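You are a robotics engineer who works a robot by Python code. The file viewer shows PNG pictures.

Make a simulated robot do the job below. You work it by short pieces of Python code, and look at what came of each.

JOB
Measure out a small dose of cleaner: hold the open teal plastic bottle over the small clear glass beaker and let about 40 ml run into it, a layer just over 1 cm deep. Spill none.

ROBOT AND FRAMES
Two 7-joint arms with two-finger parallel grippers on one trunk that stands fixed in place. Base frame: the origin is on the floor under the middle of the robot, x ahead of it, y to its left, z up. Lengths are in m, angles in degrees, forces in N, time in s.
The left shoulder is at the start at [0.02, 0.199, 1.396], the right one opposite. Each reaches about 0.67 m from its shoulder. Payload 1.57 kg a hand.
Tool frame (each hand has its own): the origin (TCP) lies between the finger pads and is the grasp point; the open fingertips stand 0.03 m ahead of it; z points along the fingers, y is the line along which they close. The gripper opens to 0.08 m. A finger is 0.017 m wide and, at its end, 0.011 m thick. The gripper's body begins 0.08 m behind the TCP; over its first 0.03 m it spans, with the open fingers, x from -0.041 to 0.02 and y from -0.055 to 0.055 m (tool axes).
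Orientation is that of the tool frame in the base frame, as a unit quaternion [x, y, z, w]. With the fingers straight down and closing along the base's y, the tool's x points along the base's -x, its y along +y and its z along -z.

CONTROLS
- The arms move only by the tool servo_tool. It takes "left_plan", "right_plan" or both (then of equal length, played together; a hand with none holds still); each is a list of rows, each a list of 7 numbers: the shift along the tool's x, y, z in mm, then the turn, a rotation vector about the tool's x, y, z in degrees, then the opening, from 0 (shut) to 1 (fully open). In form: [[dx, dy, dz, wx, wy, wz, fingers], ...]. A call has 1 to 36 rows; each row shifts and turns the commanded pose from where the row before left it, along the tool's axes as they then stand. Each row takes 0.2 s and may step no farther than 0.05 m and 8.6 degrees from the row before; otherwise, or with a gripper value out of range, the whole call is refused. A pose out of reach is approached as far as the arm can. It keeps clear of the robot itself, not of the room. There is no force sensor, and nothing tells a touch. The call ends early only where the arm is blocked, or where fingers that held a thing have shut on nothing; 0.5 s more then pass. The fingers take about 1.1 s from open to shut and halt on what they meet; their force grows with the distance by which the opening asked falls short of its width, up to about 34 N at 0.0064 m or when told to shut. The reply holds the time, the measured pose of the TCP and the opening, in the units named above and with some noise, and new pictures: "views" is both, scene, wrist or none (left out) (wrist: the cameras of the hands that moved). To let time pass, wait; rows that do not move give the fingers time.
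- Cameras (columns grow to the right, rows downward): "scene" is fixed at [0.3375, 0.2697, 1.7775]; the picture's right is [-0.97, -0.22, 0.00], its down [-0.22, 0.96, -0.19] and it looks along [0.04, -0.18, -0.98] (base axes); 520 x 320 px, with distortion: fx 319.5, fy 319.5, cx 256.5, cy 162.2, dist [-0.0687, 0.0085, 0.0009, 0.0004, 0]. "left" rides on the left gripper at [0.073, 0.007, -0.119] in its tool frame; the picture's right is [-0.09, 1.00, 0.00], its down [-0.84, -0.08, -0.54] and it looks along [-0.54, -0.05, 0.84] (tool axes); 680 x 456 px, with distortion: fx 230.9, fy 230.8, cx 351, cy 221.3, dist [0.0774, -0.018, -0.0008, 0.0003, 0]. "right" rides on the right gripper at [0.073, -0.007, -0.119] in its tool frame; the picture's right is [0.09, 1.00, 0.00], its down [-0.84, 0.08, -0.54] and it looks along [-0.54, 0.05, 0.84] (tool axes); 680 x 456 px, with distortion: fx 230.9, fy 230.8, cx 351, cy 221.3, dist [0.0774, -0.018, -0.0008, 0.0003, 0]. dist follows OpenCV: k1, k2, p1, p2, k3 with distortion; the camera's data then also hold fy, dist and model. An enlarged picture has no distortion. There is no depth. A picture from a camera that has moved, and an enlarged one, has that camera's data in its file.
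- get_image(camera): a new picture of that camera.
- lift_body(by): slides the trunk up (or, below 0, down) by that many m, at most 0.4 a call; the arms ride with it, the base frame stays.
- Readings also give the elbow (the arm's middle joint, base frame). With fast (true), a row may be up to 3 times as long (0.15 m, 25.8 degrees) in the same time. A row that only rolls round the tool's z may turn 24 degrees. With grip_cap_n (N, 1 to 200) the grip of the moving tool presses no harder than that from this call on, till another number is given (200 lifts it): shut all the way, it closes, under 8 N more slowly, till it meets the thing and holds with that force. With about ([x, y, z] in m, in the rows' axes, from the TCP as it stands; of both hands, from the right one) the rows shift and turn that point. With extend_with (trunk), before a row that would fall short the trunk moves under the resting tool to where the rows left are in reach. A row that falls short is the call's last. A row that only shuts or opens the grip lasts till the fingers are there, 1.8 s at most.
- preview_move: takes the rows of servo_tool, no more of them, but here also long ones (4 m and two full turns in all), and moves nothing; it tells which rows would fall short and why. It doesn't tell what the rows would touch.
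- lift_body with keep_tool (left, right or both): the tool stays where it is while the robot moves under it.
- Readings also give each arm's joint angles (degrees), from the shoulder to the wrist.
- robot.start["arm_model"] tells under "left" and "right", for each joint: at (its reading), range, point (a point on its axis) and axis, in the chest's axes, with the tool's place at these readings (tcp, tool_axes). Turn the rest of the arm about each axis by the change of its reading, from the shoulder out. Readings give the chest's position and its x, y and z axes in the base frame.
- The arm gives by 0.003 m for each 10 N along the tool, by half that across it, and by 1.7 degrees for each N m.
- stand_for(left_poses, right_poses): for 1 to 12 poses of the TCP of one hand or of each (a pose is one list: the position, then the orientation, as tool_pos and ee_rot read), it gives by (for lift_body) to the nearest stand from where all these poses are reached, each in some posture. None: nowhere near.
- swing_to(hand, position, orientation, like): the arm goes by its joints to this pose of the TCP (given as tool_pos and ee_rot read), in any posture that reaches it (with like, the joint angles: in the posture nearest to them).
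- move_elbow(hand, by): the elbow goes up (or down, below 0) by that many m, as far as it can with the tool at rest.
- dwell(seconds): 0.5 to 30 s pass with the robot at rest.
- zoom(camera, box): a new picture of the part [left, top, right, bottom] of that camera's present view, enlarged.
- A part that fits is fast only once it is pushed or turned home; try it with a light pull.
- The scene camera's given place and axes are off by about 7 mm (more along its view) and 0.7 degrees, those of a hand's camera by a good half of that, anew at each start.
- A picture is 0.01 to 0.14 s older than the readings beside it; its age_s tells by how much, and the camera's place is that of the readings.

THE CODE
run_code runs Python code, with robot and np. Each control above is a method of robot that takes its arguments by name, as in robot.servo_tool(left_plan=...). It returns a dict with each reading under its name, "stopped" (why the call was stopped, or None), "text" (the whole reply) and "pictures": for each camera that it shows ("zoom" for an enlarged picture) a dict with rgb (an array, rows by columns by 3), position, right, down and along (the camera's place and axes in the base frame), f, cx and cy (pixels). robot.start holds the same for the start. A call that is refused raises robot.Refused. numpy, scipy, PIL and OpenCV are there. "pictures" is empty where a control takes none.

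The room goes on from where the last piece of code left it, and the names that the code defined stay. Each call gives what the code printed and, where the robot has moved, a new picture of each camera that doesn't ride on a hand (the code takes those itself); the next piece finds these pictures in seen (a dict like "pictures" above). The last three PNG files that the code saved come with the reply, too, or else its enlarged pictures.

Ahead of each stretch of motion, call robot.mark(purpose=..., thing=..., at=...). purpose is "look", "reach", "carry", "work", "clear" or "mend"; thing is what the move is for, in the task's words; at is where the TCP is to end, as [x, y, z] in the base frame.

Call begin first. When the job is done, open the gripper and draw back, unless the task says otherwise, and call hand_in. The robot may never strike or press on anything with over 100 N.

Request:
begin()

```text
The code runs in /workdir/runs/start0.
t: 0.0
left_tool_pos: [0.2371, 0.2568, 1.2196]
left_ee_rot: [-0.001, 1.0, 0.0, 0.0]
left_finger_gap: 0.0799
left_joint angles: [74.6, 75.8, -63.2, 134.3, 95.6, -101.0, 58.1]
left_elbow: [0.1037, 0.4246, 1.3861]
right_tool_pos: [0.2915, 0.0355, 1.1969]
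right_ee_rot: [0.0, 1.0, 0.0, 0.0]
right_finger_gap: 0.0799
right_joint angles: [84.2, 2.0, -81.1, 90.9, 84.3, -98.7, 87.9]
right_elbow: [0.2582, -0.1849, 1.3734]
trunk travel left (down, up): [-0.771, 0.469]
chest position: [0.0, -0.0003, 1.3957]
chest axes: [[1.0, 0.0002, 0.0], [-0.0002, 1.0, 0.0], [0.0, 0.0, 1.0]]
at 0 s; pictures: scene
```

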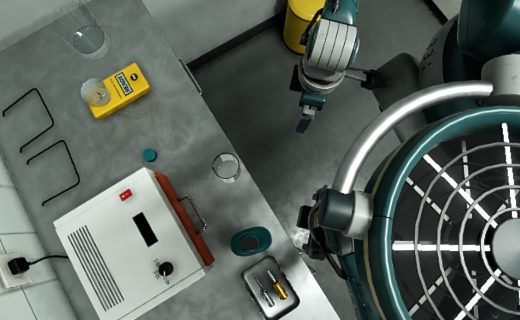

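```python
import json
from PIL import Image
print({k:(v if k not in('pictures',) else None) for k,v in robot.start.items()})
def save(p,name,scale=1):
    im=Image.fromarray(p['rgb'])
    if scale!=1: im=im.resize((int(im.width*scale),int(im.height*scale)),Image.LANCZOS)
    im.save(name)
sc=robot.start['pictures']['scene']
print({k:v for k,v in sc.items() if k!='rgb'})
save(sc,'sc.png',2.5)
L=robot.get_image(camera='left'); R=robot.get_image(camera='right')
print(L['text'])
save(L['pictures']['left'],'l.png',1.5); save(R['pictures']['right'],'r.png',1.5)
```

```text
{'stopped': None, 'text': 't: 0.0\nleft_tool_pos: [0.2371, 0.2568, 1.2196]\nleft_ee_rot: [-0.001, 1.0, 0.0, 0.0]\nleft_finger_gap: 0.0799\nleft_joint angles: [74.6, 75.8, -63.2, 134.3, 95.6, -101.0, 58.1]\nleft_elbow: [0.1037, 0.4246, 1.3861]\nright_tool_pos: [0.2915, 0.0355, 1.1969]\nright_ee_rot: [0.0, 1.0, 0.0, 0.0]\nright_finger_gap: 0.0799\nright_joint angles: [84.2, 2.0, -81.1, 90.9, 84.3, -98.7, 87.9]\nright_elbow: [0.2582, -0.1849, 1.3734]\ntrunk travel left (down, up): [-0.771, 0.469]\nchest position: [0.0, -0.0003, 1.3957]\nchest axes: [[1.0, 0.0002, 0.0], [-0.0002, 1.0, 0.0], [0.0, 0.0, 1.0]]', 't': 0.0, 'left_tool_pos': [0.2371, 0.2568, 1.2196], 'left_ee_rot': [-0.001, 1.0, 0.0, 0.0], 'left_finger_gap': 0.0799, 'left_joint angles': [74.6, 75.8, -63.2, 134.3, 95.6, -101.0, 58.1], 'left_elbow': [0.1037, 0.4246, 1.3861], 'right_tool_pos': [0.2915, 0.0355, 1.1969], 'right_ee_rot': [0.0, 1.0, 0.0, 0.0], 'right_finger_gap': 0.0799, 'right_joint angles': [84.2, 2.0, -81.1, 90.9, 84.3, -98.7, 87.9], 'right_elbow': [0.2582, -0.1849, 1.3734], 'trunk travel left (down, up)': [-0.771, 0.469], 'chest position': [0.0, -0.0003, 1.3957], 'chest axes': [[1.0, 0.0002, 0.0], [-0.0002, 1.0, 0.0], [0.0, 0.0, 1.0]],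 'pictures': None, 'arm_model': {'left': {'at': [74.56, 75.83, -63.22, 134.26, 95.6, -101.03, 58.14], 'range': [[-66.0, 170.0], [-23.0, 147.0], [-147.0, 147.0], [2.0, 144.0], [-164.0, 164.0], [-115.0, 115.0], [-172.0, 172.0]], 'point': [[0.02, 0.1378, 0.0], [0.02, 0.1989, 0.0], [0.0369, 0.2685, -0.0047], [0.1015, 0.4251, -0.0102], [0.16, 0.3805, 0.0058], [0.2379, 0.2554, 0.0346], [0.2379, 0.2553, -0.0204]], 'axis': [[0.0, -1.0, 0.0], [0.2661, 0.0, 0.9639], [-0.236, -0.9696, 0.0652], [0.1836, -0.1103, -0.9768], [-0.5187, 0.8332, -0.1916], [-0.8489, -0.5285, 0.0001], [0.0, 0.0002, 1.0]], 'slides': [False, False, False, False, False, False, False], 'tcp': [0.2379, 0.2553, -0.1754], 'tool_axes': [[-1.0, -0.0008, 0.0], [-0.0008, 1.0, -0.0002], [0.0, -0.0002, -1.0]]}, 'right': {'at': [84.2, 2.03, -81.14, 90.86, 84.27, -98.7, 87.93], 'range': [[-66.0, 170.0], [-23.0, 147.0], [-147.0, 147.0], [2.0, 144.0], [-164.0, 164.0], [-115.0, 115.0], [-172.0, 172.0]], 'point': [[0.02, -0.1378, 0.0], [0.02, -0.1989, 0.0], [0.0913, -0.2015, -0.0072], [0.2591, -0.1815, -0.0202], [0.2877, -0.1123, -0.0121], [0.293, 0.0361, 0.0106], [0.293, 0.0361, -0.0444]], 'axis': [[0.0, -1.0, 0.0], [-0.101, 0.0, -0.9949], [0.9943, -0.0353, -0.1009], [0.0944, -0.154, 0.9836], [0.0354, 0.9879, 0.1513], [0.9994, -0.0358, 0.0], [0.0, 0.0001, -1.0]], 'slides': [False, False, False, False, False, False, False], 'tcp': [0.293, 0.0361, -0.1994], 'tool_axes': [[-1.0, -0.0002, 0.0], [-0.0002, 1.0, 0.0001], [0.0, 0.0001, -1.0]]}}}
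{'position': array([0.3375, 0.2697, 1.7775]), 'right': array([-0.975 , -0.2223,  0.    ]), 'down': array([-0.2183,  0.9575, -0.1887]), 'along': array([ 0.0419, -0.184 , -0.982 ]), 'f': 319.5, 'cx': 256.5, 'cy': 162.2, 'fy': 319.5, 'dist': array([-0.0687,  0.0085,  0.0009,  0.0004,  0.    ]), 'model': 'radial', 'age_s': 0.127}
taken
at 0 s; pictures: sc.png, l.png, r.png
```

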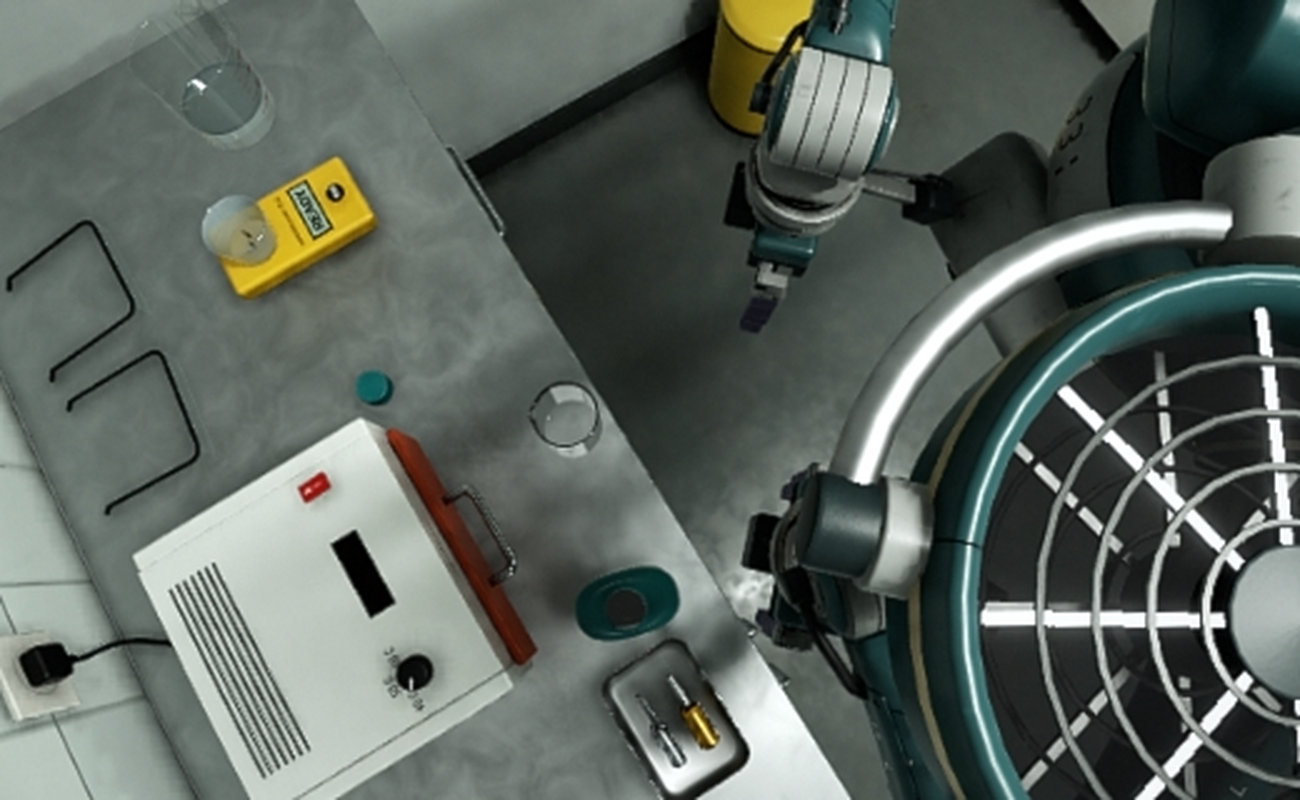

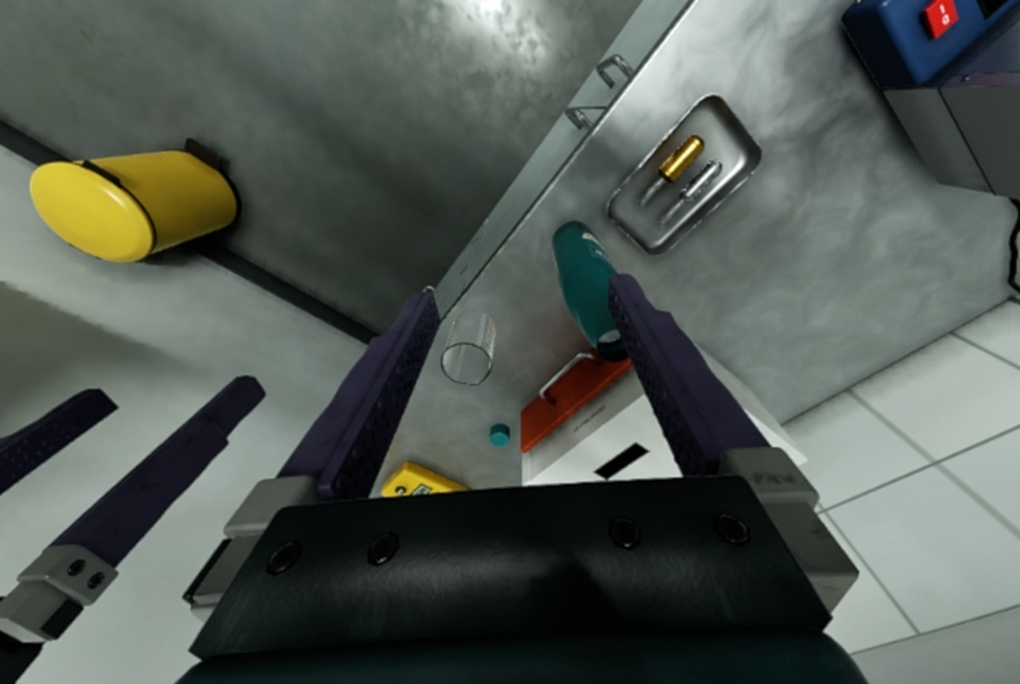

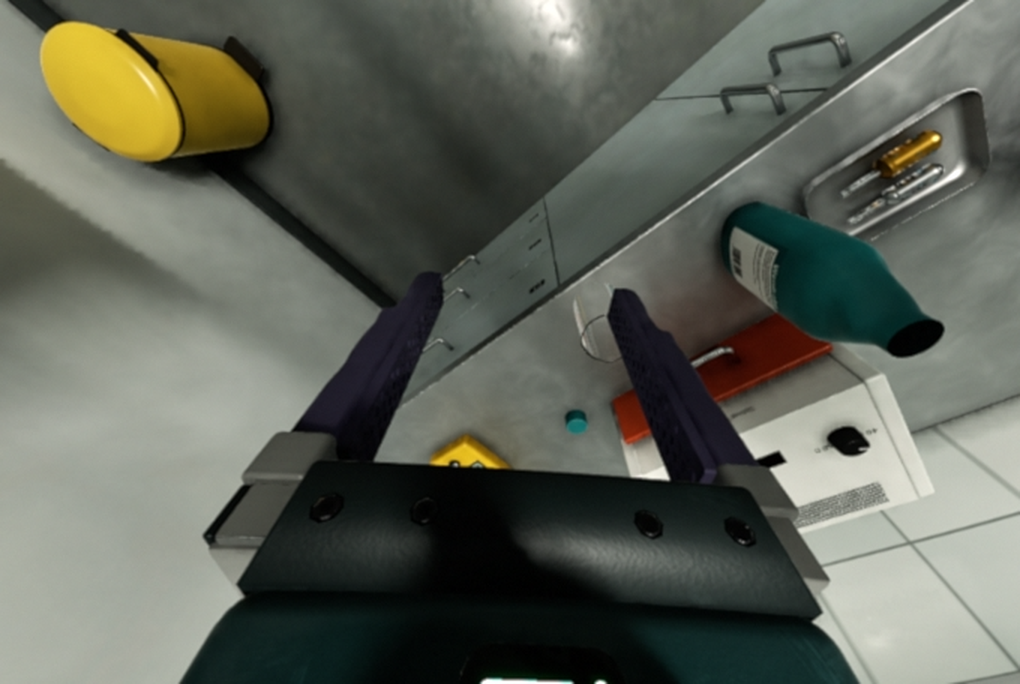

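```python
for n,P in (('l',L['pictures']['left']),('r',R['pictures']['right'])): print(n,{k:v for k,v in P.items() if k!='rgb'})
Z={}
def zoom(name,cam,box):
    z=robot.zoom(camera=cam,box=box)['pictures']['zoom']; Z[name]=z; save(z,name+'.png')
    print(name,z['rgb'].shape,{k:v for k,v in z.items() if k!='rgb'}); return z
zoom('s_both','scene',[180,140,300,270])
zoom('l_both','left',[280,130,440,270])
zoom('r_both','right',[460,110,640,260])
```

```text
l {'position': array([0.1644, 0.2631, 1.3394]), 'right': array([ 9.080e-02,  9.958e-01, -5.000e-04]), 'down': array([ 0.8366, -0.0759,  0.5425]), 'along': array([ 0.5403, -0.0497, -0.8401]), 'f': 230.9, 'cx': 351.0, 'cy': 221.3, 'fy': 230.8, 'dist': array([ 0.0774, -0.018 , -0.0008,  0.0003,  0.    ]), 'model': 'radial', 'age_s': 0.05}
r {'position': array([0.2207, 0.0293, 1.3156]), 'right': array([-9.240e-02,  9.957e-01,  8.000e-04]), 'down': array([0.8367, 0.0772, 0.5422]), 'along': array([ 0.5398,  0.0508, -0.8403]), 'f': 230.9, 'cx': 351.0, 'cy': 221.3, 'fy': 230.8, 'dist': array([ 0.0774, -0.018 , -0.0008,  0.0003,  0.    ]), 'model': 'radial', 'age_s': 0.038}
s_both (321, 520, 3) {'position': array([0.3375, 0.2697, 1.7775]), 'right': array([-0.975 , -0.2223,  0.    ]), 'down': array([-0.2183,  0.9575, -0.1887]), 'along': array([ 0.0419, -0.184 , -0.982 ]), 'f': 781.0, 'cx': 300.9, 'cy': 54.5, 'age_s': 0.127}
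l_both (455, 680, 3) {'position': array([0.1644, 0.2631, 1.3394]), 'right': array([ 9.080e-02,  9.958e-01, -5.000e-04]), 'down': array([ 0.8366, -0.0759,  0.5425]), 'along': array([ 0.5403, -0.0497, -0.8401]), 'f': 757.8, 'cx': 311.2, 'cy': 296.0, 'age_s': 0.05}
r_both (455, 680, 3) {'position': array([0.2207, 0.0293, 1.3156]), 'right': array([-9.240e-02,  9.957e-01,  8.000e-04]), 'down': array([0.8367, 0.0772, 0.5422]), 'along': array([ 0.5398,  0.0508, -0.8403]), 'f': 720.3, 'cx': -244.8, 'cy': 336.5, 'age_s': 0.038}
at 0 s; pictures: s_both.png, l_both.png, r_both.png
```

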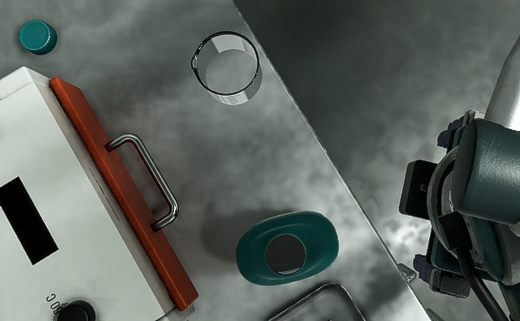

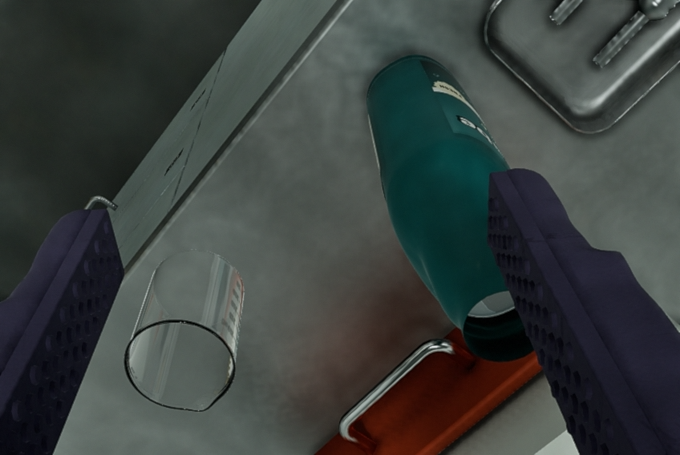

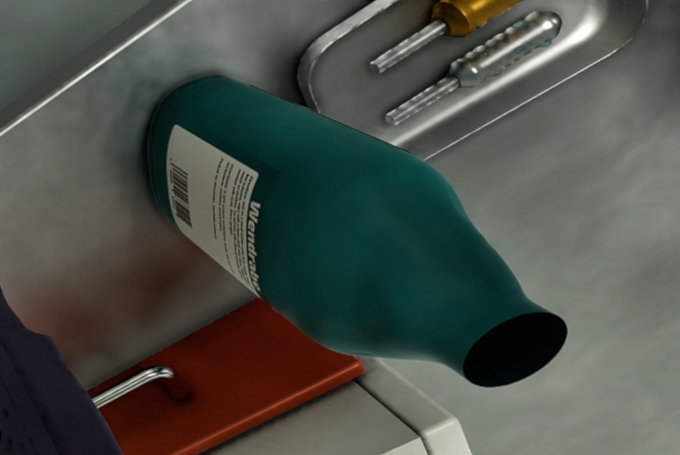

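```python
zoom('s_bot','scene',[222,222,280,262])
zoom('s_bk','scene',[198,147,254,187])
zoom('l_bk','left',[282,200,342,262])
for n in ('s_bot','s_bk'): save(Z[n],n+'.png',2)
save(Z['l_bk'],'l_bk.png',1.5)
```

```text
s_bot (321, 520, 3) {'position': array([0.3375, 0.2697, 1.7775]), 'right': array([-0.975 , -0.2223,  0.    ]), 'down': array([-0.2183,  0.9575, -0.1887]), 'along': array([ 0.0419, -0.184 , -0.982 ]), 'f': 2531.1, 'cx': 303.8, 'cy': -475.0, 'age_s': 0.127}
s_bk (321, 520, 3) {'position': array([0.3375, 0.2697, 1.7775]), 'right': array([-0.975 , -0.2223,  0.    ]), 'down': array([-0.2183,  0.9575, -0.1887]), 'along': array([ 0.0419, -0.184 , -0.982 ]), 'f': 2553.2, 'cx': 504.0, 'cy': 122.1, 'age_s': 0.127}
l_bk (455, 680, 3) {'position': array([0.1644, 0.2631, 1.3394]), 'right': array([ 9.080e-02,  9.958e-01, -5.000e-04]), 'down': array([ 0.8366, -0.0759,  0.5425]), 'along': array([ 0.5403, -0.0497, -0.8401]), 'f': 1699.8, 'cx': 625.3, 'cy': 156.3, 'age_s': 0.05}
at 0 s; pictures: s_bot.png, s_bk.png, l_bk.png
```

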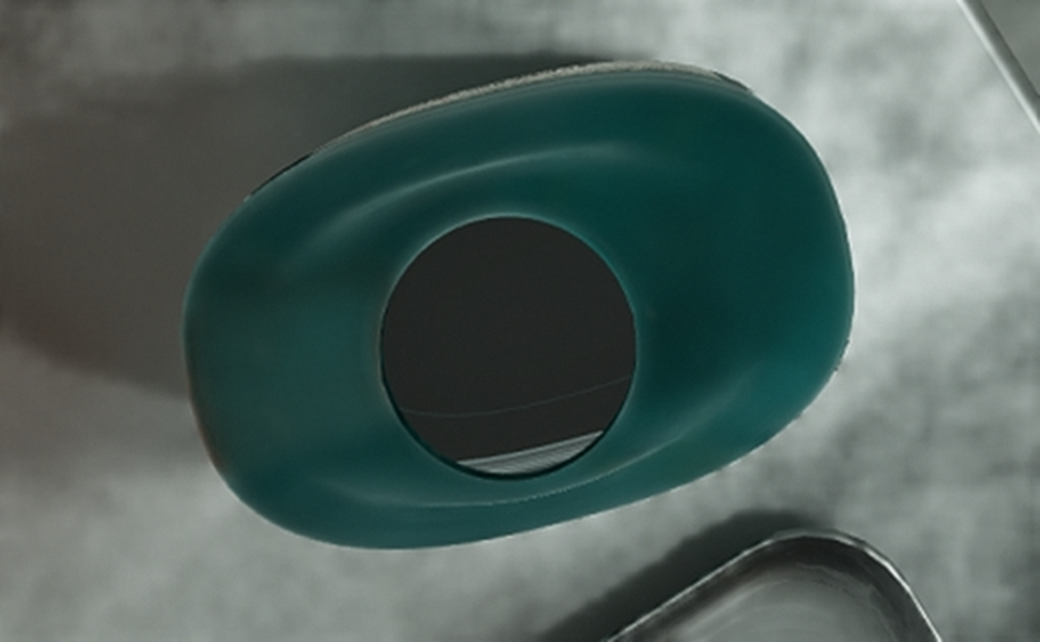

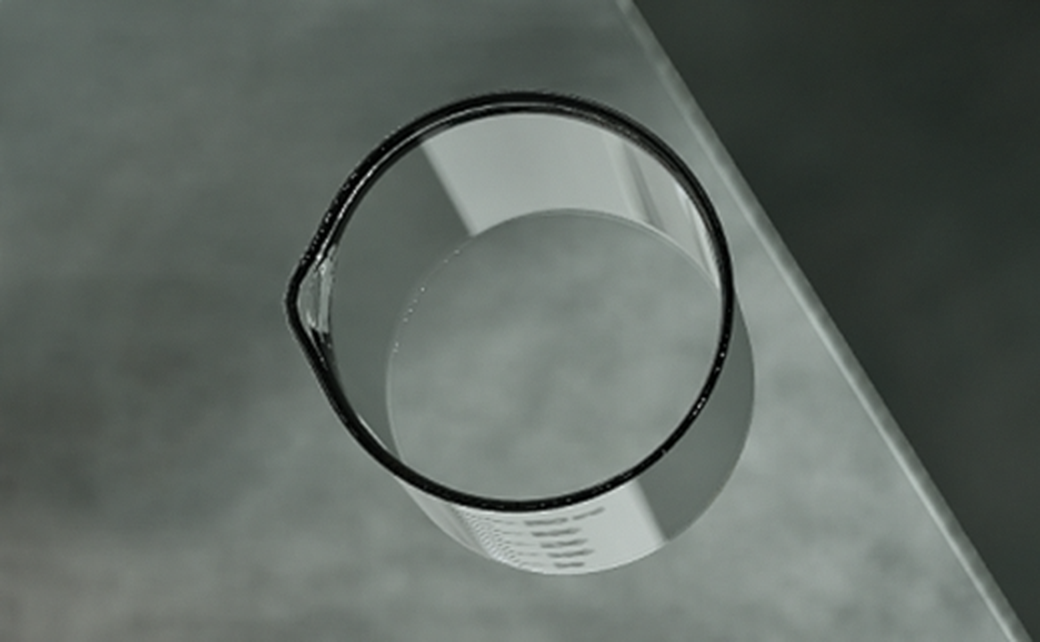

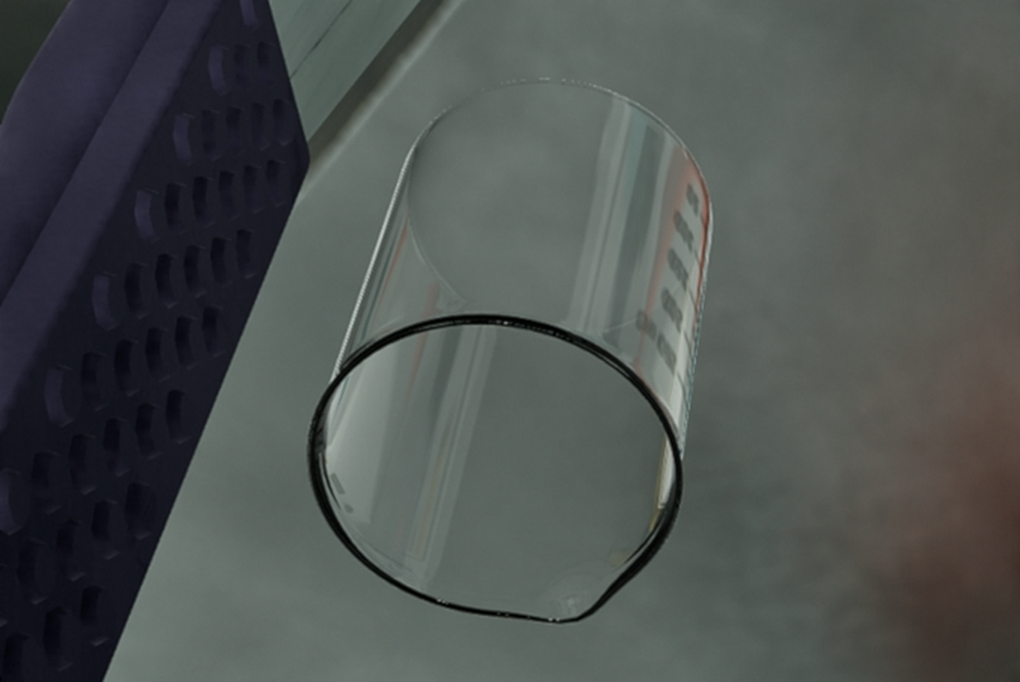

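```python
import cv2
from scipy.optimize import least_squares
from scipy.spatial.transform import Rotation as Rot
def ray(P,u,v):
    f=P['f']; fy=P.get('fy',f)
    if 'dist' in P:
        K=np.array([[f,0,P['cx']],[0,fy,P['cy']],[0,0,1.]])
        x,y=cv2.undistortPointsIter(np.array([[[u,v]]],float),K,np.array(P['dist'],float),None,None,(3,100,1e-9))[0,0]
    else: x,y=(u-P['cx'])/f,(v-P['cy'])/fy
    d=np.array(P['along'])+x*np.array(P['right'])+y*np.array(P['down'])
    return np.array(P['position'],float),d/np.linalg.norm(d)
def proj(P,X):
    X=np.atleast_2d(X)-np.array(P['position'])
    x=X@P['right'];y=X@P['down'];z=X@P['along']; x=x/z;y=y/z
    if 'dist' in P:
        k1,k2,p1,p2,k3=P['dist']; r2=x*x+y*y; s=1+k1*r2+k2*r2**2+k3*r2**3
        x,y=x*s+2*p1*x*y+p2*(r2+2*x*x),y*s+p1*(r2+2*y*y)+2*p2*x*y
    return np.c_[P['cx']+P['f']*x,P['cy']+P.get('fy',P['f'])*y]
def tri(*rs):
    A=np.zeros((3,3));b=np.zeros(3)
    for o,d in rs:
        M=np.eye(3)-np.outer(d,d);A+=M;b+=M@o
    X=np.linalg.solve(A,b)
    return X,[round(float(np.linalg.norm(np.cross(X-o,d))),4) for o,d in rs]
def onz(P,u,v,z):
    o,d=ray(P,u,v); return o+d*(z-o[2])/d[2]
def sp(pts,s): return [((u+.5)/s-.5,(v+.5)/s-.5) for u,v in pts]
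def fitcirc(obs,x0):
    def res(p):
        r=[]
        for P,pts in obs:
            for u,v in pts:
                X=onz(P,u,v,p[2]); r.append(np.hypot(X[0]-p[0],X[1]-p[1])-p[3])
        return r
    s=least_squares(res,x0); return s.x,np.abs(s.fun).max()
rim_s=sp([(520,100),(728,295),(520,506),(665,157),(668,450),(375,162),(380,455)],2)
rim_l=sp([(490,319),(313,455),(680,485),(600,350),(360,353),(380,572),(440,601)],1.5)
print('rim',fitcirc([(Z['s_bk'],rim_s),(Z['l_bk'],rim_l)],[.45,.15,1,.03]))
bs_s=sp([(570,208),(755,390),(570,574),(387,390),(700,521),(440,262)],2)
bs_l=sp([(545,79),(712,205),(408,185),(450,108),(650,113),(440,275)],1.5)
print('base',fitcirc([(Z['s_bk'],bs_s),(Z['l_bk'],bs_l)],[.45,.15,.9,.03]))
m_s=sp([(510,215),(638,345),(510,480),(380,345),(600,254),(418,254),(419,440),(600,440)],2)
m_r=[(464,368),(567,328),(535,312),(490,387),(490,329),(545,365)]
m_l=[(463,330),(500,361),(475,305),(475,352)]
print('mouth',fitcirc([(Z['s_bot'],m_s),(Z['r_both'],m_r)],[.37,.3,1.1,.02]))
print('mouth',fitcirc([(Z['s_bot'],m_s),(Z['r_both'],m_r),(Z['l_both'],m_l)],[.37,.3,1.1,.02]))
print('mouth',fitcirc([(Z['r_both'],m_r),(Z['l_both'],m_l)],[.37,.3,1.1,.02]))
lp=L['pictures']['left'];rp=R['pictures']['right']
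print('cap',tri(ray(Z['s_both'],36,35),ray(lp,*sp([(499,438)],1.5)[0]),ray(rp,*sp([(577,425)],1.5)[0])))
```

```text
rim (array([0.44874269, 0.14831784, 0.96322419, 0.03392746]), np.float64(0.006302370572514364))
base (array([0.44953374, 0.14992443, 0.87195535, 0.0327428 ]), np.float64(0.006493845296291732))
mouth (array([0.3400568 , 0.31299513, 1.10173607, 0.0164738 ]), np.float64(0.0015671969376877537))
mouth (array([0.3401824 , 0.31498751, 1.10053214, 0.0156295 ]), np.float64(0.006506282285760171))
mouth (array([0.33293239, 0.29615533, 1.11506531, 0.0156015 ]), np.float64(0.008200205588322837))
cap (array([0.67730674, 0.15783494, 0.89640666]), [0.0076, 0.0063, 0.0039])
at 0 s; pictures: none, as the robot has not moved
```

```python
zoom('l_m','left',[385,210,435,246])
zoom('s_m','scene',[240,235,262,251])
zoom('r_bk','right',[365,175,445,250])
def gam(p,name,s=1.5,g=0.5):
    a=(255*(p['rgb']/255.)**g).astype(np.uint8); save({'rgb':a},name,s)
gam(Z['l_m'],'l_m.png');gam(Z['s_m'],'s_m.png',2);save(Z['r_bk'],'r_bk.png',1.5)
```

```text
l_m (455, 680, 3) {'position': array([0.1644, 0.2631, 1.3394]), 'right': array([ 9.080e-02,  9.958e-01, -5.000e-04]), 'down': array([ 0.8366, -0.0759,  0.5425]), 'along': array([ 0.5403, -0.0497, -0.8401]), 'f': 2929.9, 'cx': -402.7, 'cy': 142.7, 'age_s': 0.05}
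s_m (321, 520, 3) {'position': array([0.3375, 0.2697, 1.7775]), 'right': array([-0.975 , -0.2223,  0.    ]), 'down': array([-0.2183,  0.9575, -0.1887]), 'along': array([ 0.0419, -0.184 , -0.982 ]), 'f': 4667.3, 'cx': 340.8, 'cy': -1024.7, 'age_s': 0.127}
r_bk (455, 680, 3) {'position': array([0.2207, 0.0293, 1.3156]), 'right': array([-9.240e-02,  9.957e-01,  8.000e-04]), 'down': array([0.8367, 0.0772, 0.5422]), 'along': array([ 0.5398,  0.0508, -0.8403]), 'f': 1406.3, 'cx': 14.8, 'cy': 280.9, 'age_s': 0.038}
at 0 s; pictures: l_m.png, s_m.png, r_bk.png
```

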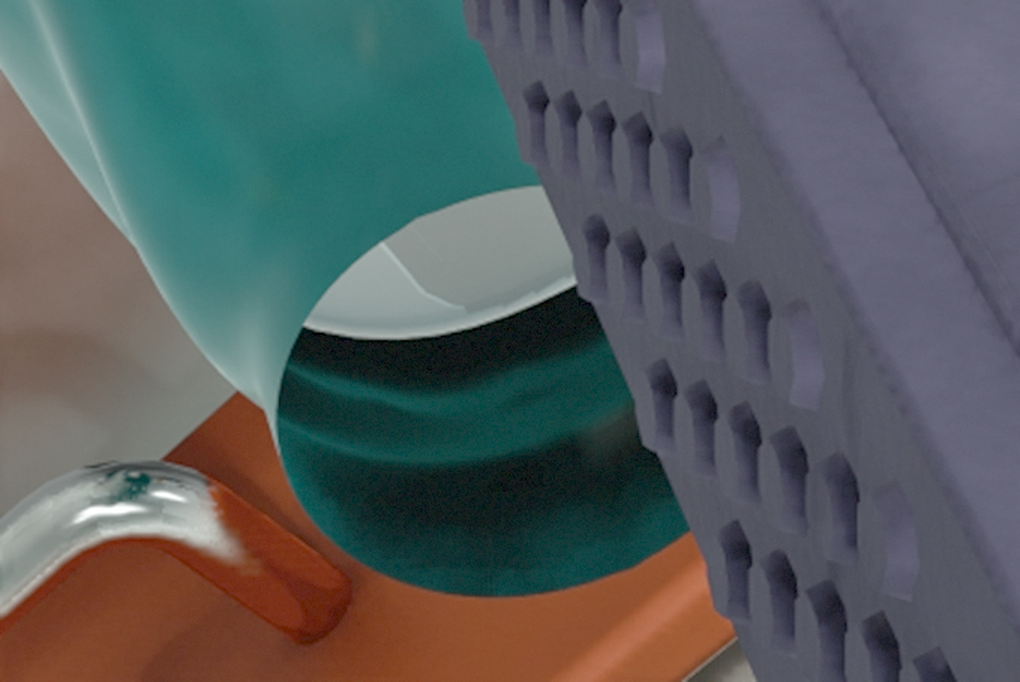

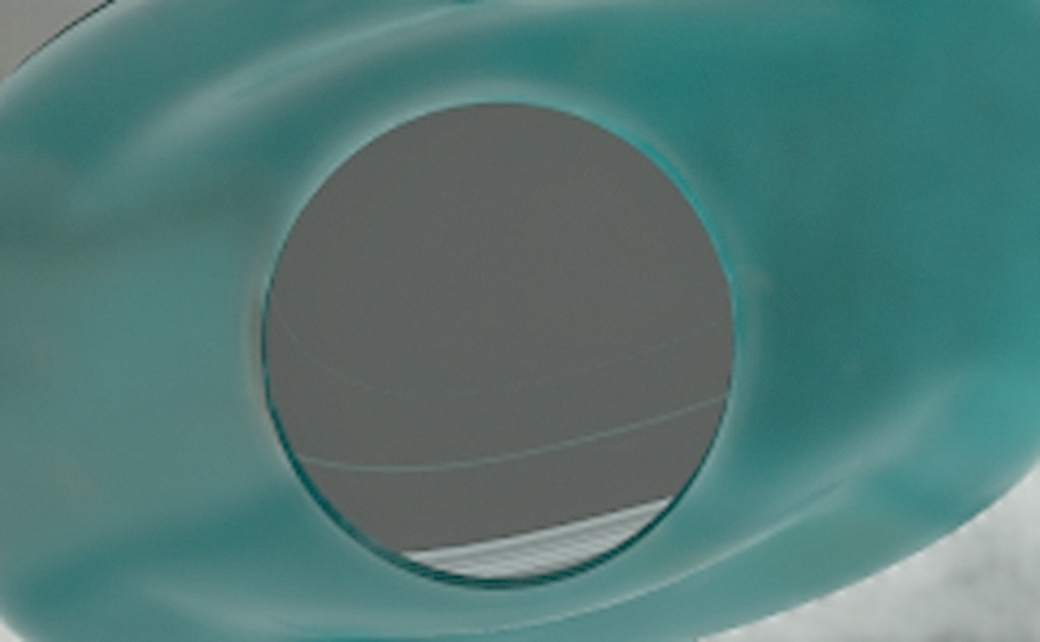

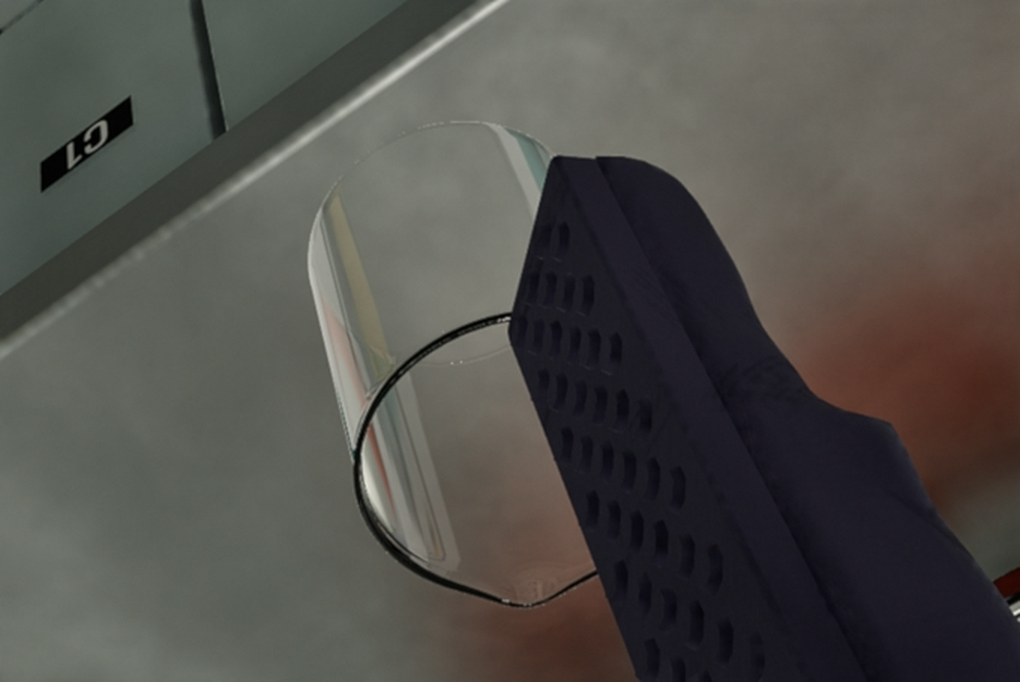

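```python
zoom('s_a','scene',[170,225,330,320])
zoom('l_a','left',[365,25,525,180])
zoom('r_a','right',[470,10,670,165])
save(Z['s_a'],'s_a.png',2);save(Z['l_a'],'l_a.png',1.5);save(Z['r_a'],'r_a.png',1.5)
```

```text
s_a (321, 520, 3) {'position': array([0.3375, 0.2697, 1.7775]), 'right': array([-0.975 , -0.2223,  0.    ]), 'down': array([-0.2183,  0.9575, -0.1887]), 'along': array([ 0.0419, -0.184 , -0.982 ]), 'f': 1017.4, 'cx': 281.5, 'cy': -196.3, 'age_s': 0.127}
l_a (455, 680, 3) {'position': array([0.1644, 0.2631, 1.3394]), 'right': array([ 9.080e-02,  9.958e-01, -5.000e-04]), 'down': array([ 0.8366, -0.0759,  0.5425]), 'along': array([ 0.5403, -0.0497, -0.8401]), 'f': 709.9, 'cx': 61.8, 'cy': 577.3, 'age_s': 0.05}
r_a (455, 680, 3) {'position': array([0.2207, 0.0293, 1.3156]), 'right': array([-9.240e-02,  9.957e-01,  8.000e-04]), 'down': array([0.8367, 0.0772, 0.5422]), 'along': array([ 0.5398,  0.0508, -0.8403]), 'f': 714.1, 'cx': -289.9, 'cy': 615.8, 'age_s': 0.038}
at 0 s; pictures: s_a.png, l_a.png, r_a.png
```

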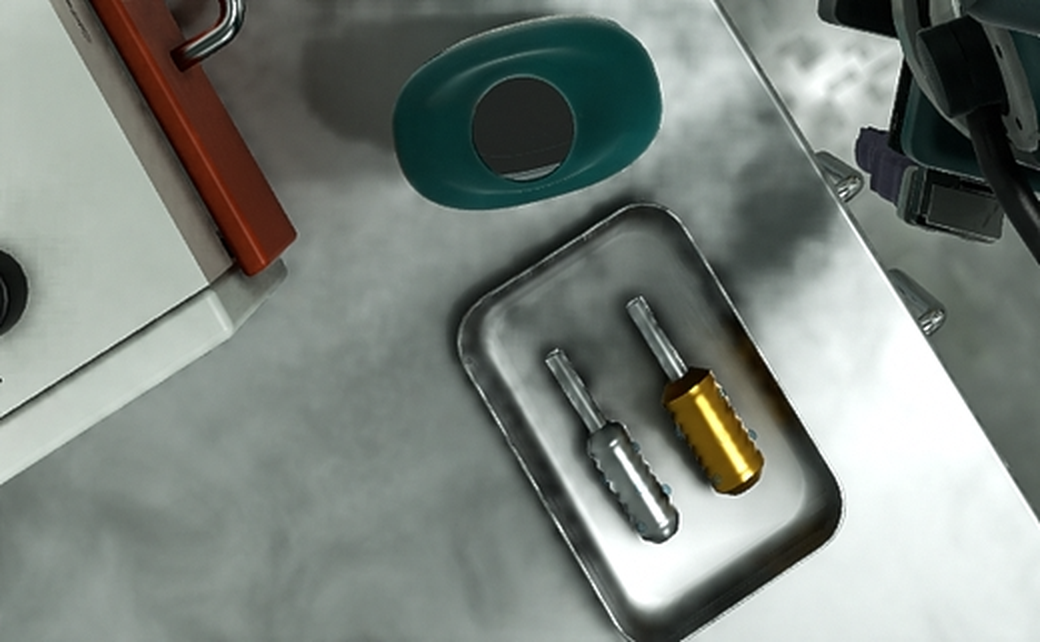

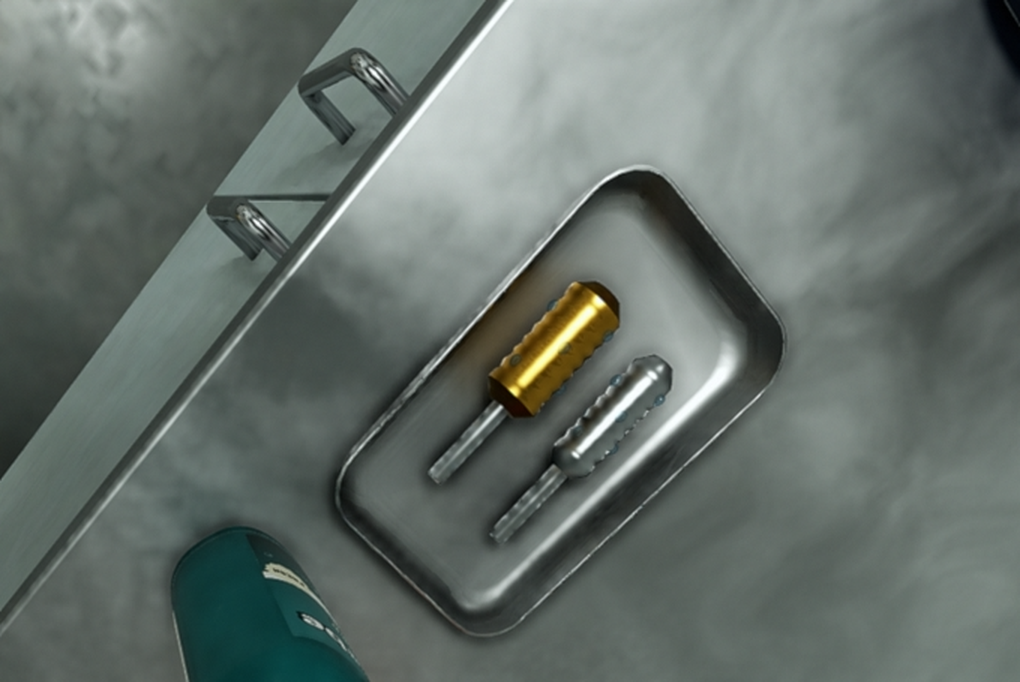

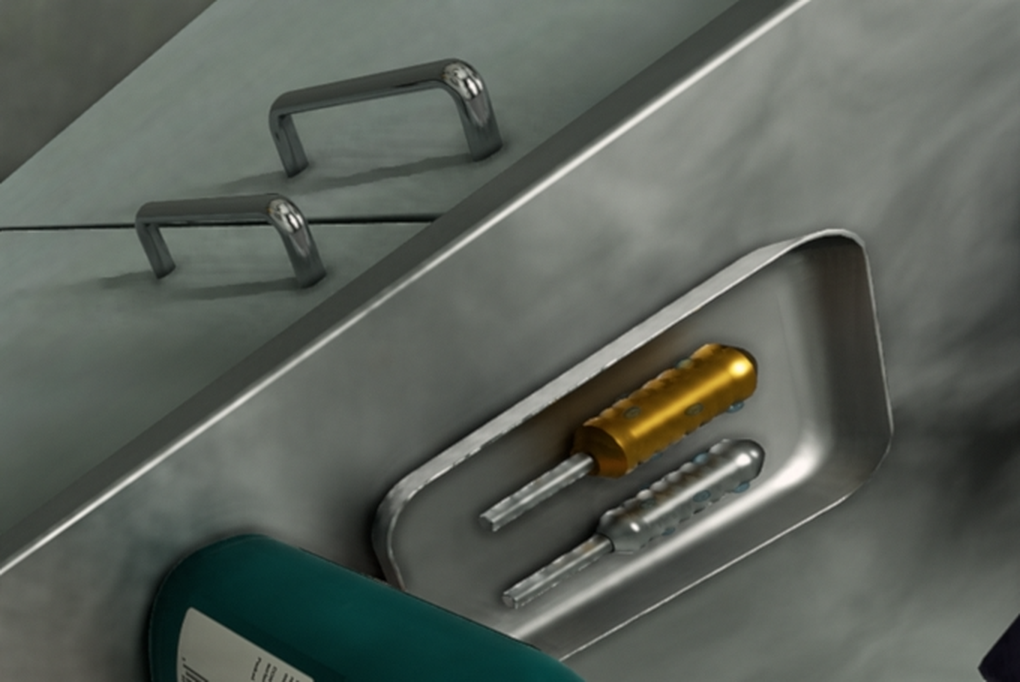

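```python
zoom('s_b','scene',[70,55,250,275])
zoom('l_b','left',[245,225,440,335])
zoom('r_b','right',[280,190,630,360])
save(Z['s_b'],'s_b.png',3);save(Z['l_b'],'l_b.png',2);save(Z['r_b'],'r_b.png',2)
```

```text
s_b (321, 520, 3) {'position': array([0.3375, 0.2697, 1.7775]), 'right': array([-0.975 , -0.2223,  0.    ]), 'down': array([-0.2183,  0.9575, -0.1887]), 'along': array([ 0.0419, -0.184 , -0.982 ]), 'f': 451.2, 'cx': 400.7, 'cy': 156.5, 'age_s': 0.127}
l_b (455, 680, 3) {'position': array([0.1644, 0.2631, 1.3394]), 'right': array([ 9.080e-02,  9.958e-01, -5.000e-04]), 'down': array([ 0.8366, -0.0759,  0.5425]), 'along': array([ 0.5403, -0.0497, -0.8401]), 'f': 815.8, 'cx': 368.9, 'cy': 23.4, 'age_s': 0.05}
r_b (455, 680, 3) {'position': array([0.2207, 0.0293, 1.3156]), 'right': array([-9.240e-02,  9.957e-01,  8.000e-04]), 'down': array([0.8367, 0.0772, 0.5422]), 'along': array([ 0.5398,  0.0508, -0.8403]), 'f': 474.6, 'cx': 144.6, 'cy': 120.8, 'age_s': 0.038}
at 0 s; pictures: s_b.png, l_b.png, r_b.png
```

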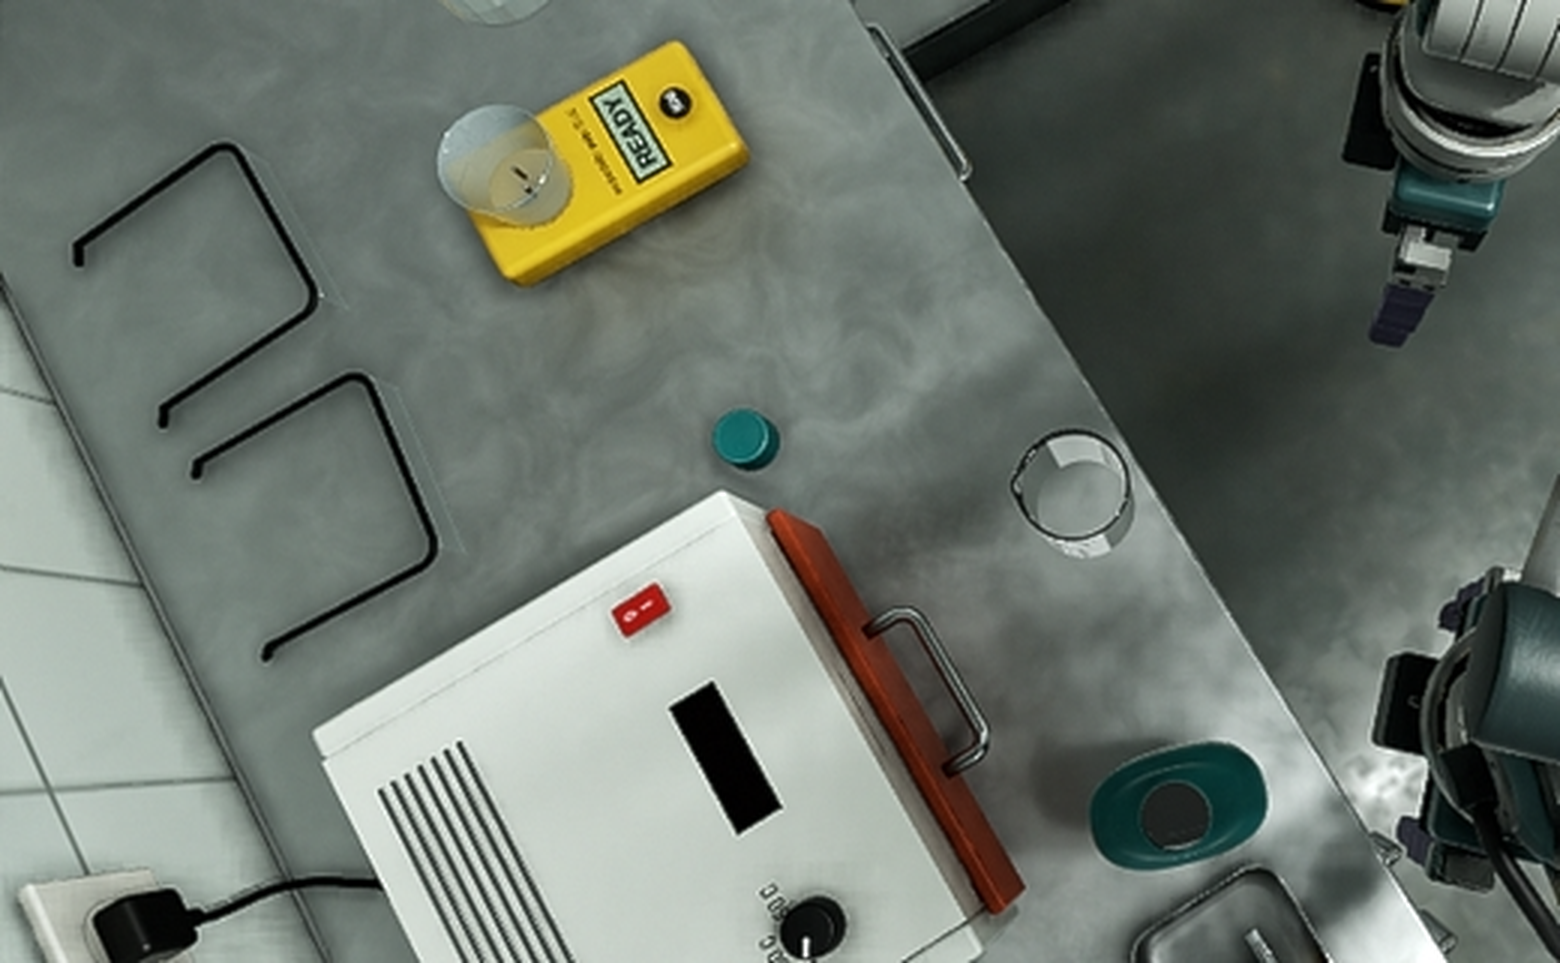

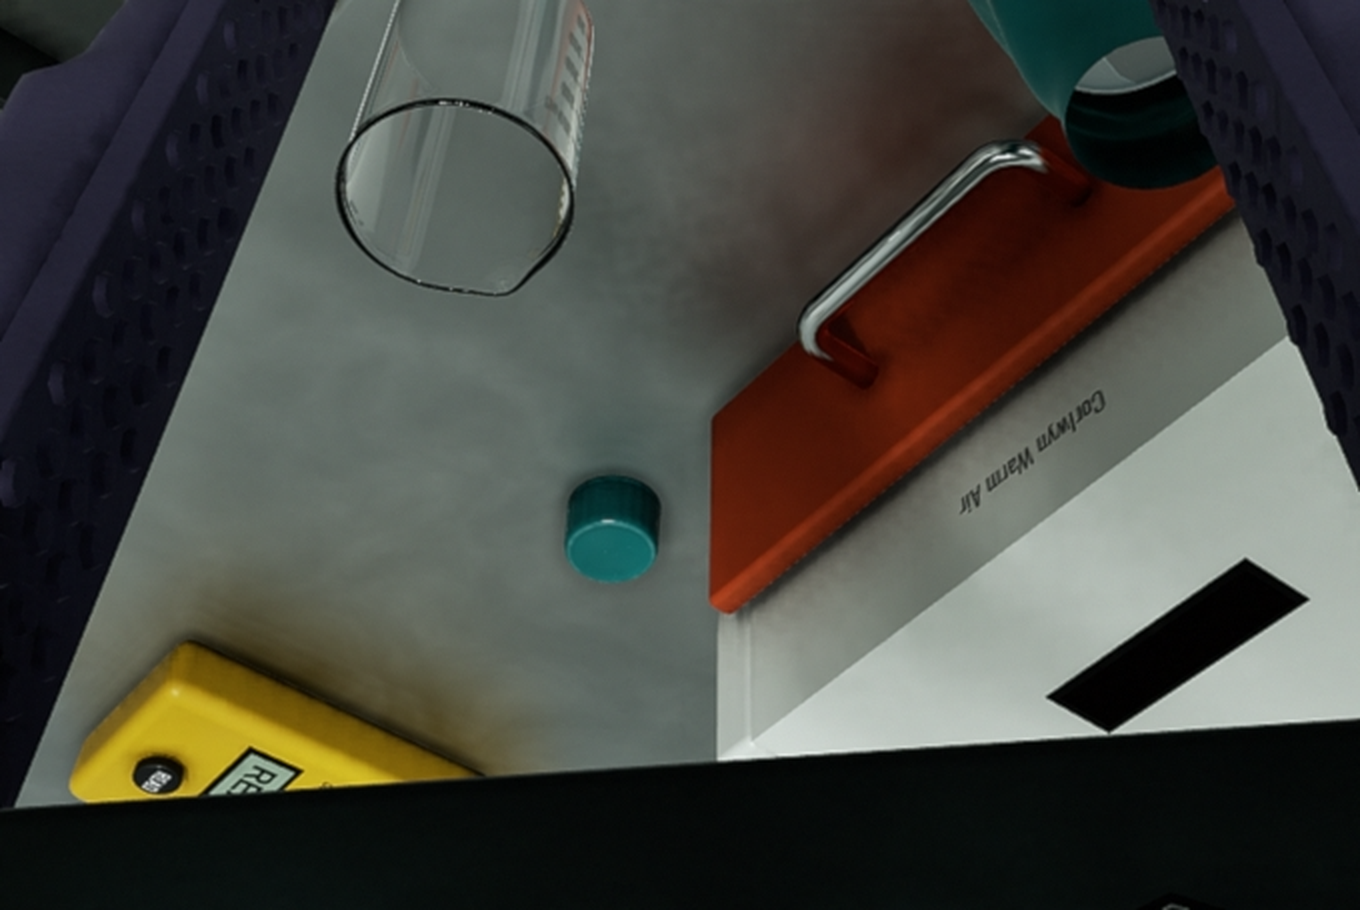

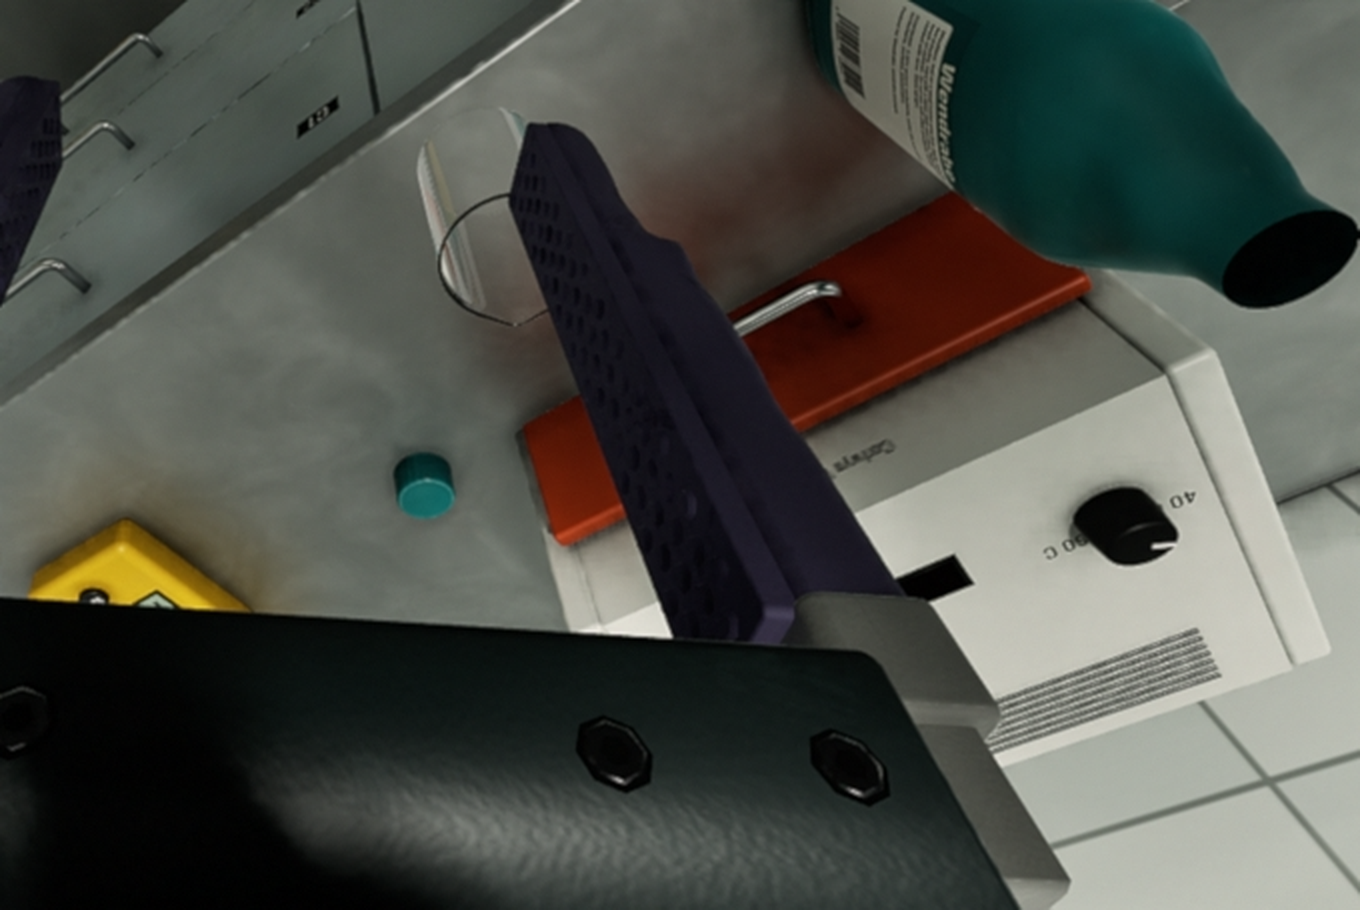

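```python
def corr(P,c):
    A=np.c_[P['right'],P['down'],P['along']]
    U,_,Vt=np.linalg.svd(A);A=U@Vt
    B=A@Rot.from_rotvec(c[3:]).as_matrix()
    Q=dict(P);Q['position']=np.array(P['position'])+A@c[:3];Q['right'],Q['down'],Q['along']=B.T
    return Q
def o(n,s,*pts): return [(n,)+p for p in sp(pts,s)]
PTS={
'tipg':o('s_a',2,(635,301))+o('l_a',1.5,(434,478))+o('r_a',1.5,(487,522)),
'tips':o('s_a',2,(553,353))+o('l_a',1.5,(495,538))+o('r_a',1.5,(509,601)),
'cap':o('s_b',3,(742,436))+o('l_b',2,(611,551))+o('r_b',2,(425,497)),
'd1':o('s_b',3,(782,807))+o('l_b',2,(1246,558))+o('r_b',2,(955,554)),
'd2':o('s_b',3,(738,835))+o('l_b',2,(1309,599))+o('r_b',2,(975,583)),
'd3':o('s_b',3,(713,681))+o('l_b',2,(1046,696)),
'd4':o('s_b',3,(668,708))+o('l_b',2,(1109,733)),
'btn':o('s_b',3,(675,102))+o('l_b',2,(157,779)),
'lcd':o('s_b',3,(673,164))+o('l_b',2,(250,747))+o('r_b',2,(157,590)),
'door1':o('s_b',3,(779,510))+o('l_b',2,(712,600))+o('r_b',2,(556,535)),
'door2':o('s_a',2,(262,270))+o('r_b',2,(1089,282)),
'spout':o('s_bk',2,(290,300))+o('l_bk',1.5,(572,621))+o('r_bk',1.5,(527,605)),
'h1':o('s_b',3,(870,632))+o('l_b',2,(868,376)),
'h2':o('s_a',2,(180,58))+o('l_b',2,(1082,192))+o('r_b',2,(848,320)),
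'c1':o('l_a',1.5,(346,137))+o('r_a',1.5,(297,170)),
'c2':o('l_a',1.5,(255,254))+o('r_a',1.5,(165,272)),
}
CIR={
'rim':[('s_bk',)+p for p in rim_s]+[('l_bk',)+p for p in rim_l]+o('r_bk',1.5,(505,319),(440,343),(385,392),(357,468),(375,530),(420,569)),
'base':[('s_bk',)+p for p in bs_s]+[('l_bk',)+p for p in bs_l]+o('r_bk',1.5,(465,121),(380,147),(330,193),(530,137)),
'mouth':[('s_bot',)+p for p in m_s]+[('r_both',)+p for p in m_r]+o('l_m',1.5,(535,186),(416,219),(330,287),(277,420),(310,520),(400,580),(500,597),(620,573)),
}
EDGE=o('s_bk',2,(626,5),(1018,635))+o('s_a',2,(718,3),(920,332))+o('l_a',1.5,(503,5),(300,262),(5,620))+o('r_a',1.5,(797,3),(440,255),(5,565))+o('r_bk',1.5,(495,3),(150,243))+o('s_b',3,(853,3))
def camof(n): return {'s':0,'l':1,'r':2}[n[0]]
def BA():
    global CAL,SOL
    names=list(PTS); cn=list(CIR)
    x0=[np.zeros(18)]+[tri(*[ray(Z[n],u,v) for n,u,v in PTS[k]])[0] for k in names]
    c0={'rim':[.449,.149,.963,.034],'base':[.449,.149,.875,.033],'mouth':[.34,.313,1.1,.0165]}
    x0+=[c0[k] for k in cn]+[[0.82,0.36]]
    x0=np.concatenate(x0)
    def res(x):
        C=x[:18].reshape(3,6); r=[]
        r+=list(C[0,:3]/np.array([.004,.004,.007]))+list(C[0,3:]/np.radians(.45))
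        for i in(1,2): r+=list(C[i,:3]/.0025)+list(C[i,3:]/np.radians(.27))
        Q={}
        def q(n):
            if n not in Q: Q[n]=corr(Z[n],C[camof(n)])
            return Q[n]
        k=18
        for nm in names:
            X=x[k:k+3];k+=3
            for n,u,v in PTS[nm]: r+=list((proj(q(n),X)[0]-[u,v])/max(0.8,Z[n]['f']/1000))
        cs={}
        for nm in cn:
            p=x[k:k+4];k+=4;cs[nm]=p
            for n,u,v in CIR[nm]:
                X=onz(q(n),u,v,p[2]); r.append((np.hypot(*(X[:2]-p[:2]))-p[3])/.0006)
        r+=list((cs['rim'][:2]-cs['base'][:2])/.0003)
        for n,u,v in EDGE:
            X=onz(q(n),u,v,cs['base'][2]-.002); r.append((X[0]*np.cos(x[k])+X[1]*np.sin(x[k])-x[k+1])/.0012)
        return np.array(r)
    s=least_squares(res,x0,loss='soft_l1',x_scale=.01)
    CAL=s.x[:18].reshape(3,6)
    print('cost',s.cost,len(s.fun),'big',[(i,round(v,1)) for i,v in enumerate(s.fun) if abs(v)>2.5])
    print(np.c_[CAL[:,:3]*1000,np.degrees(CAL[:,3:])].round(2))
    k=18;SOL={}
    for nm in names: SOL[nm]=s.x[k:k+3];k+=3
    for nm in cn: SOL[nm]=s.x[k:k+4];k+=4
    SOL['edge']=s.x[k:]
    for a,b in SOL.items(): print(a,b.round(4))
np.set_printoptions(suppress=True,linewidth=160)
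BA()
def C(n): return corr(Z[n],CAL[camof(n)])
```

```text
cost 21.308007185826746 173 big []
[[-0.13  4.28 -1.57 -0.32 -0.2  -0.38]
 [-1.02  0.52  3.18  0.54  0.02  0.49]
 [ 0.05 -0.25 -2.66  0.06 -0.11 -0.22]]
tipg [0.2791 0.394  0.8815]
tips [0.3079 0.423  0.8779]
cap [0.6845 0.1611 0.8872]
d1 [0.5493 0.3706 1.0237]
d2 [0.5685 0.3899 1.0239]
d3 [0.6069 0.3143 1.0226]
d4 [0.6266 0.3338 1.0231]
btn [ 0.792  -0.0537  0.9028]
lcd [ 0.7822 -0.0109  0.897 ]
door1 [0.6158 0.2105 0.9711]
door2 [0.4262 0.4032 0.9732]
spout [0.4844 0.1615 0.9602]
h1 [0.5516 0.2691 0.9369]
h2 [0.4844 0.3386 0.9333]
c1 [0.1548 0.4052 0.6325]
c2 [0.2055 0.3547 0.6326]
rim [0.4485 0.1533 0.9584 0.0341]
base [0.4485 0.1534 0.8667 0.0331]
mouth [0.3402 0.3217 1.096  0.0167]
edge [0.7847 0.3797]
at 0 s; pictures: none, as the robot has not moved
```

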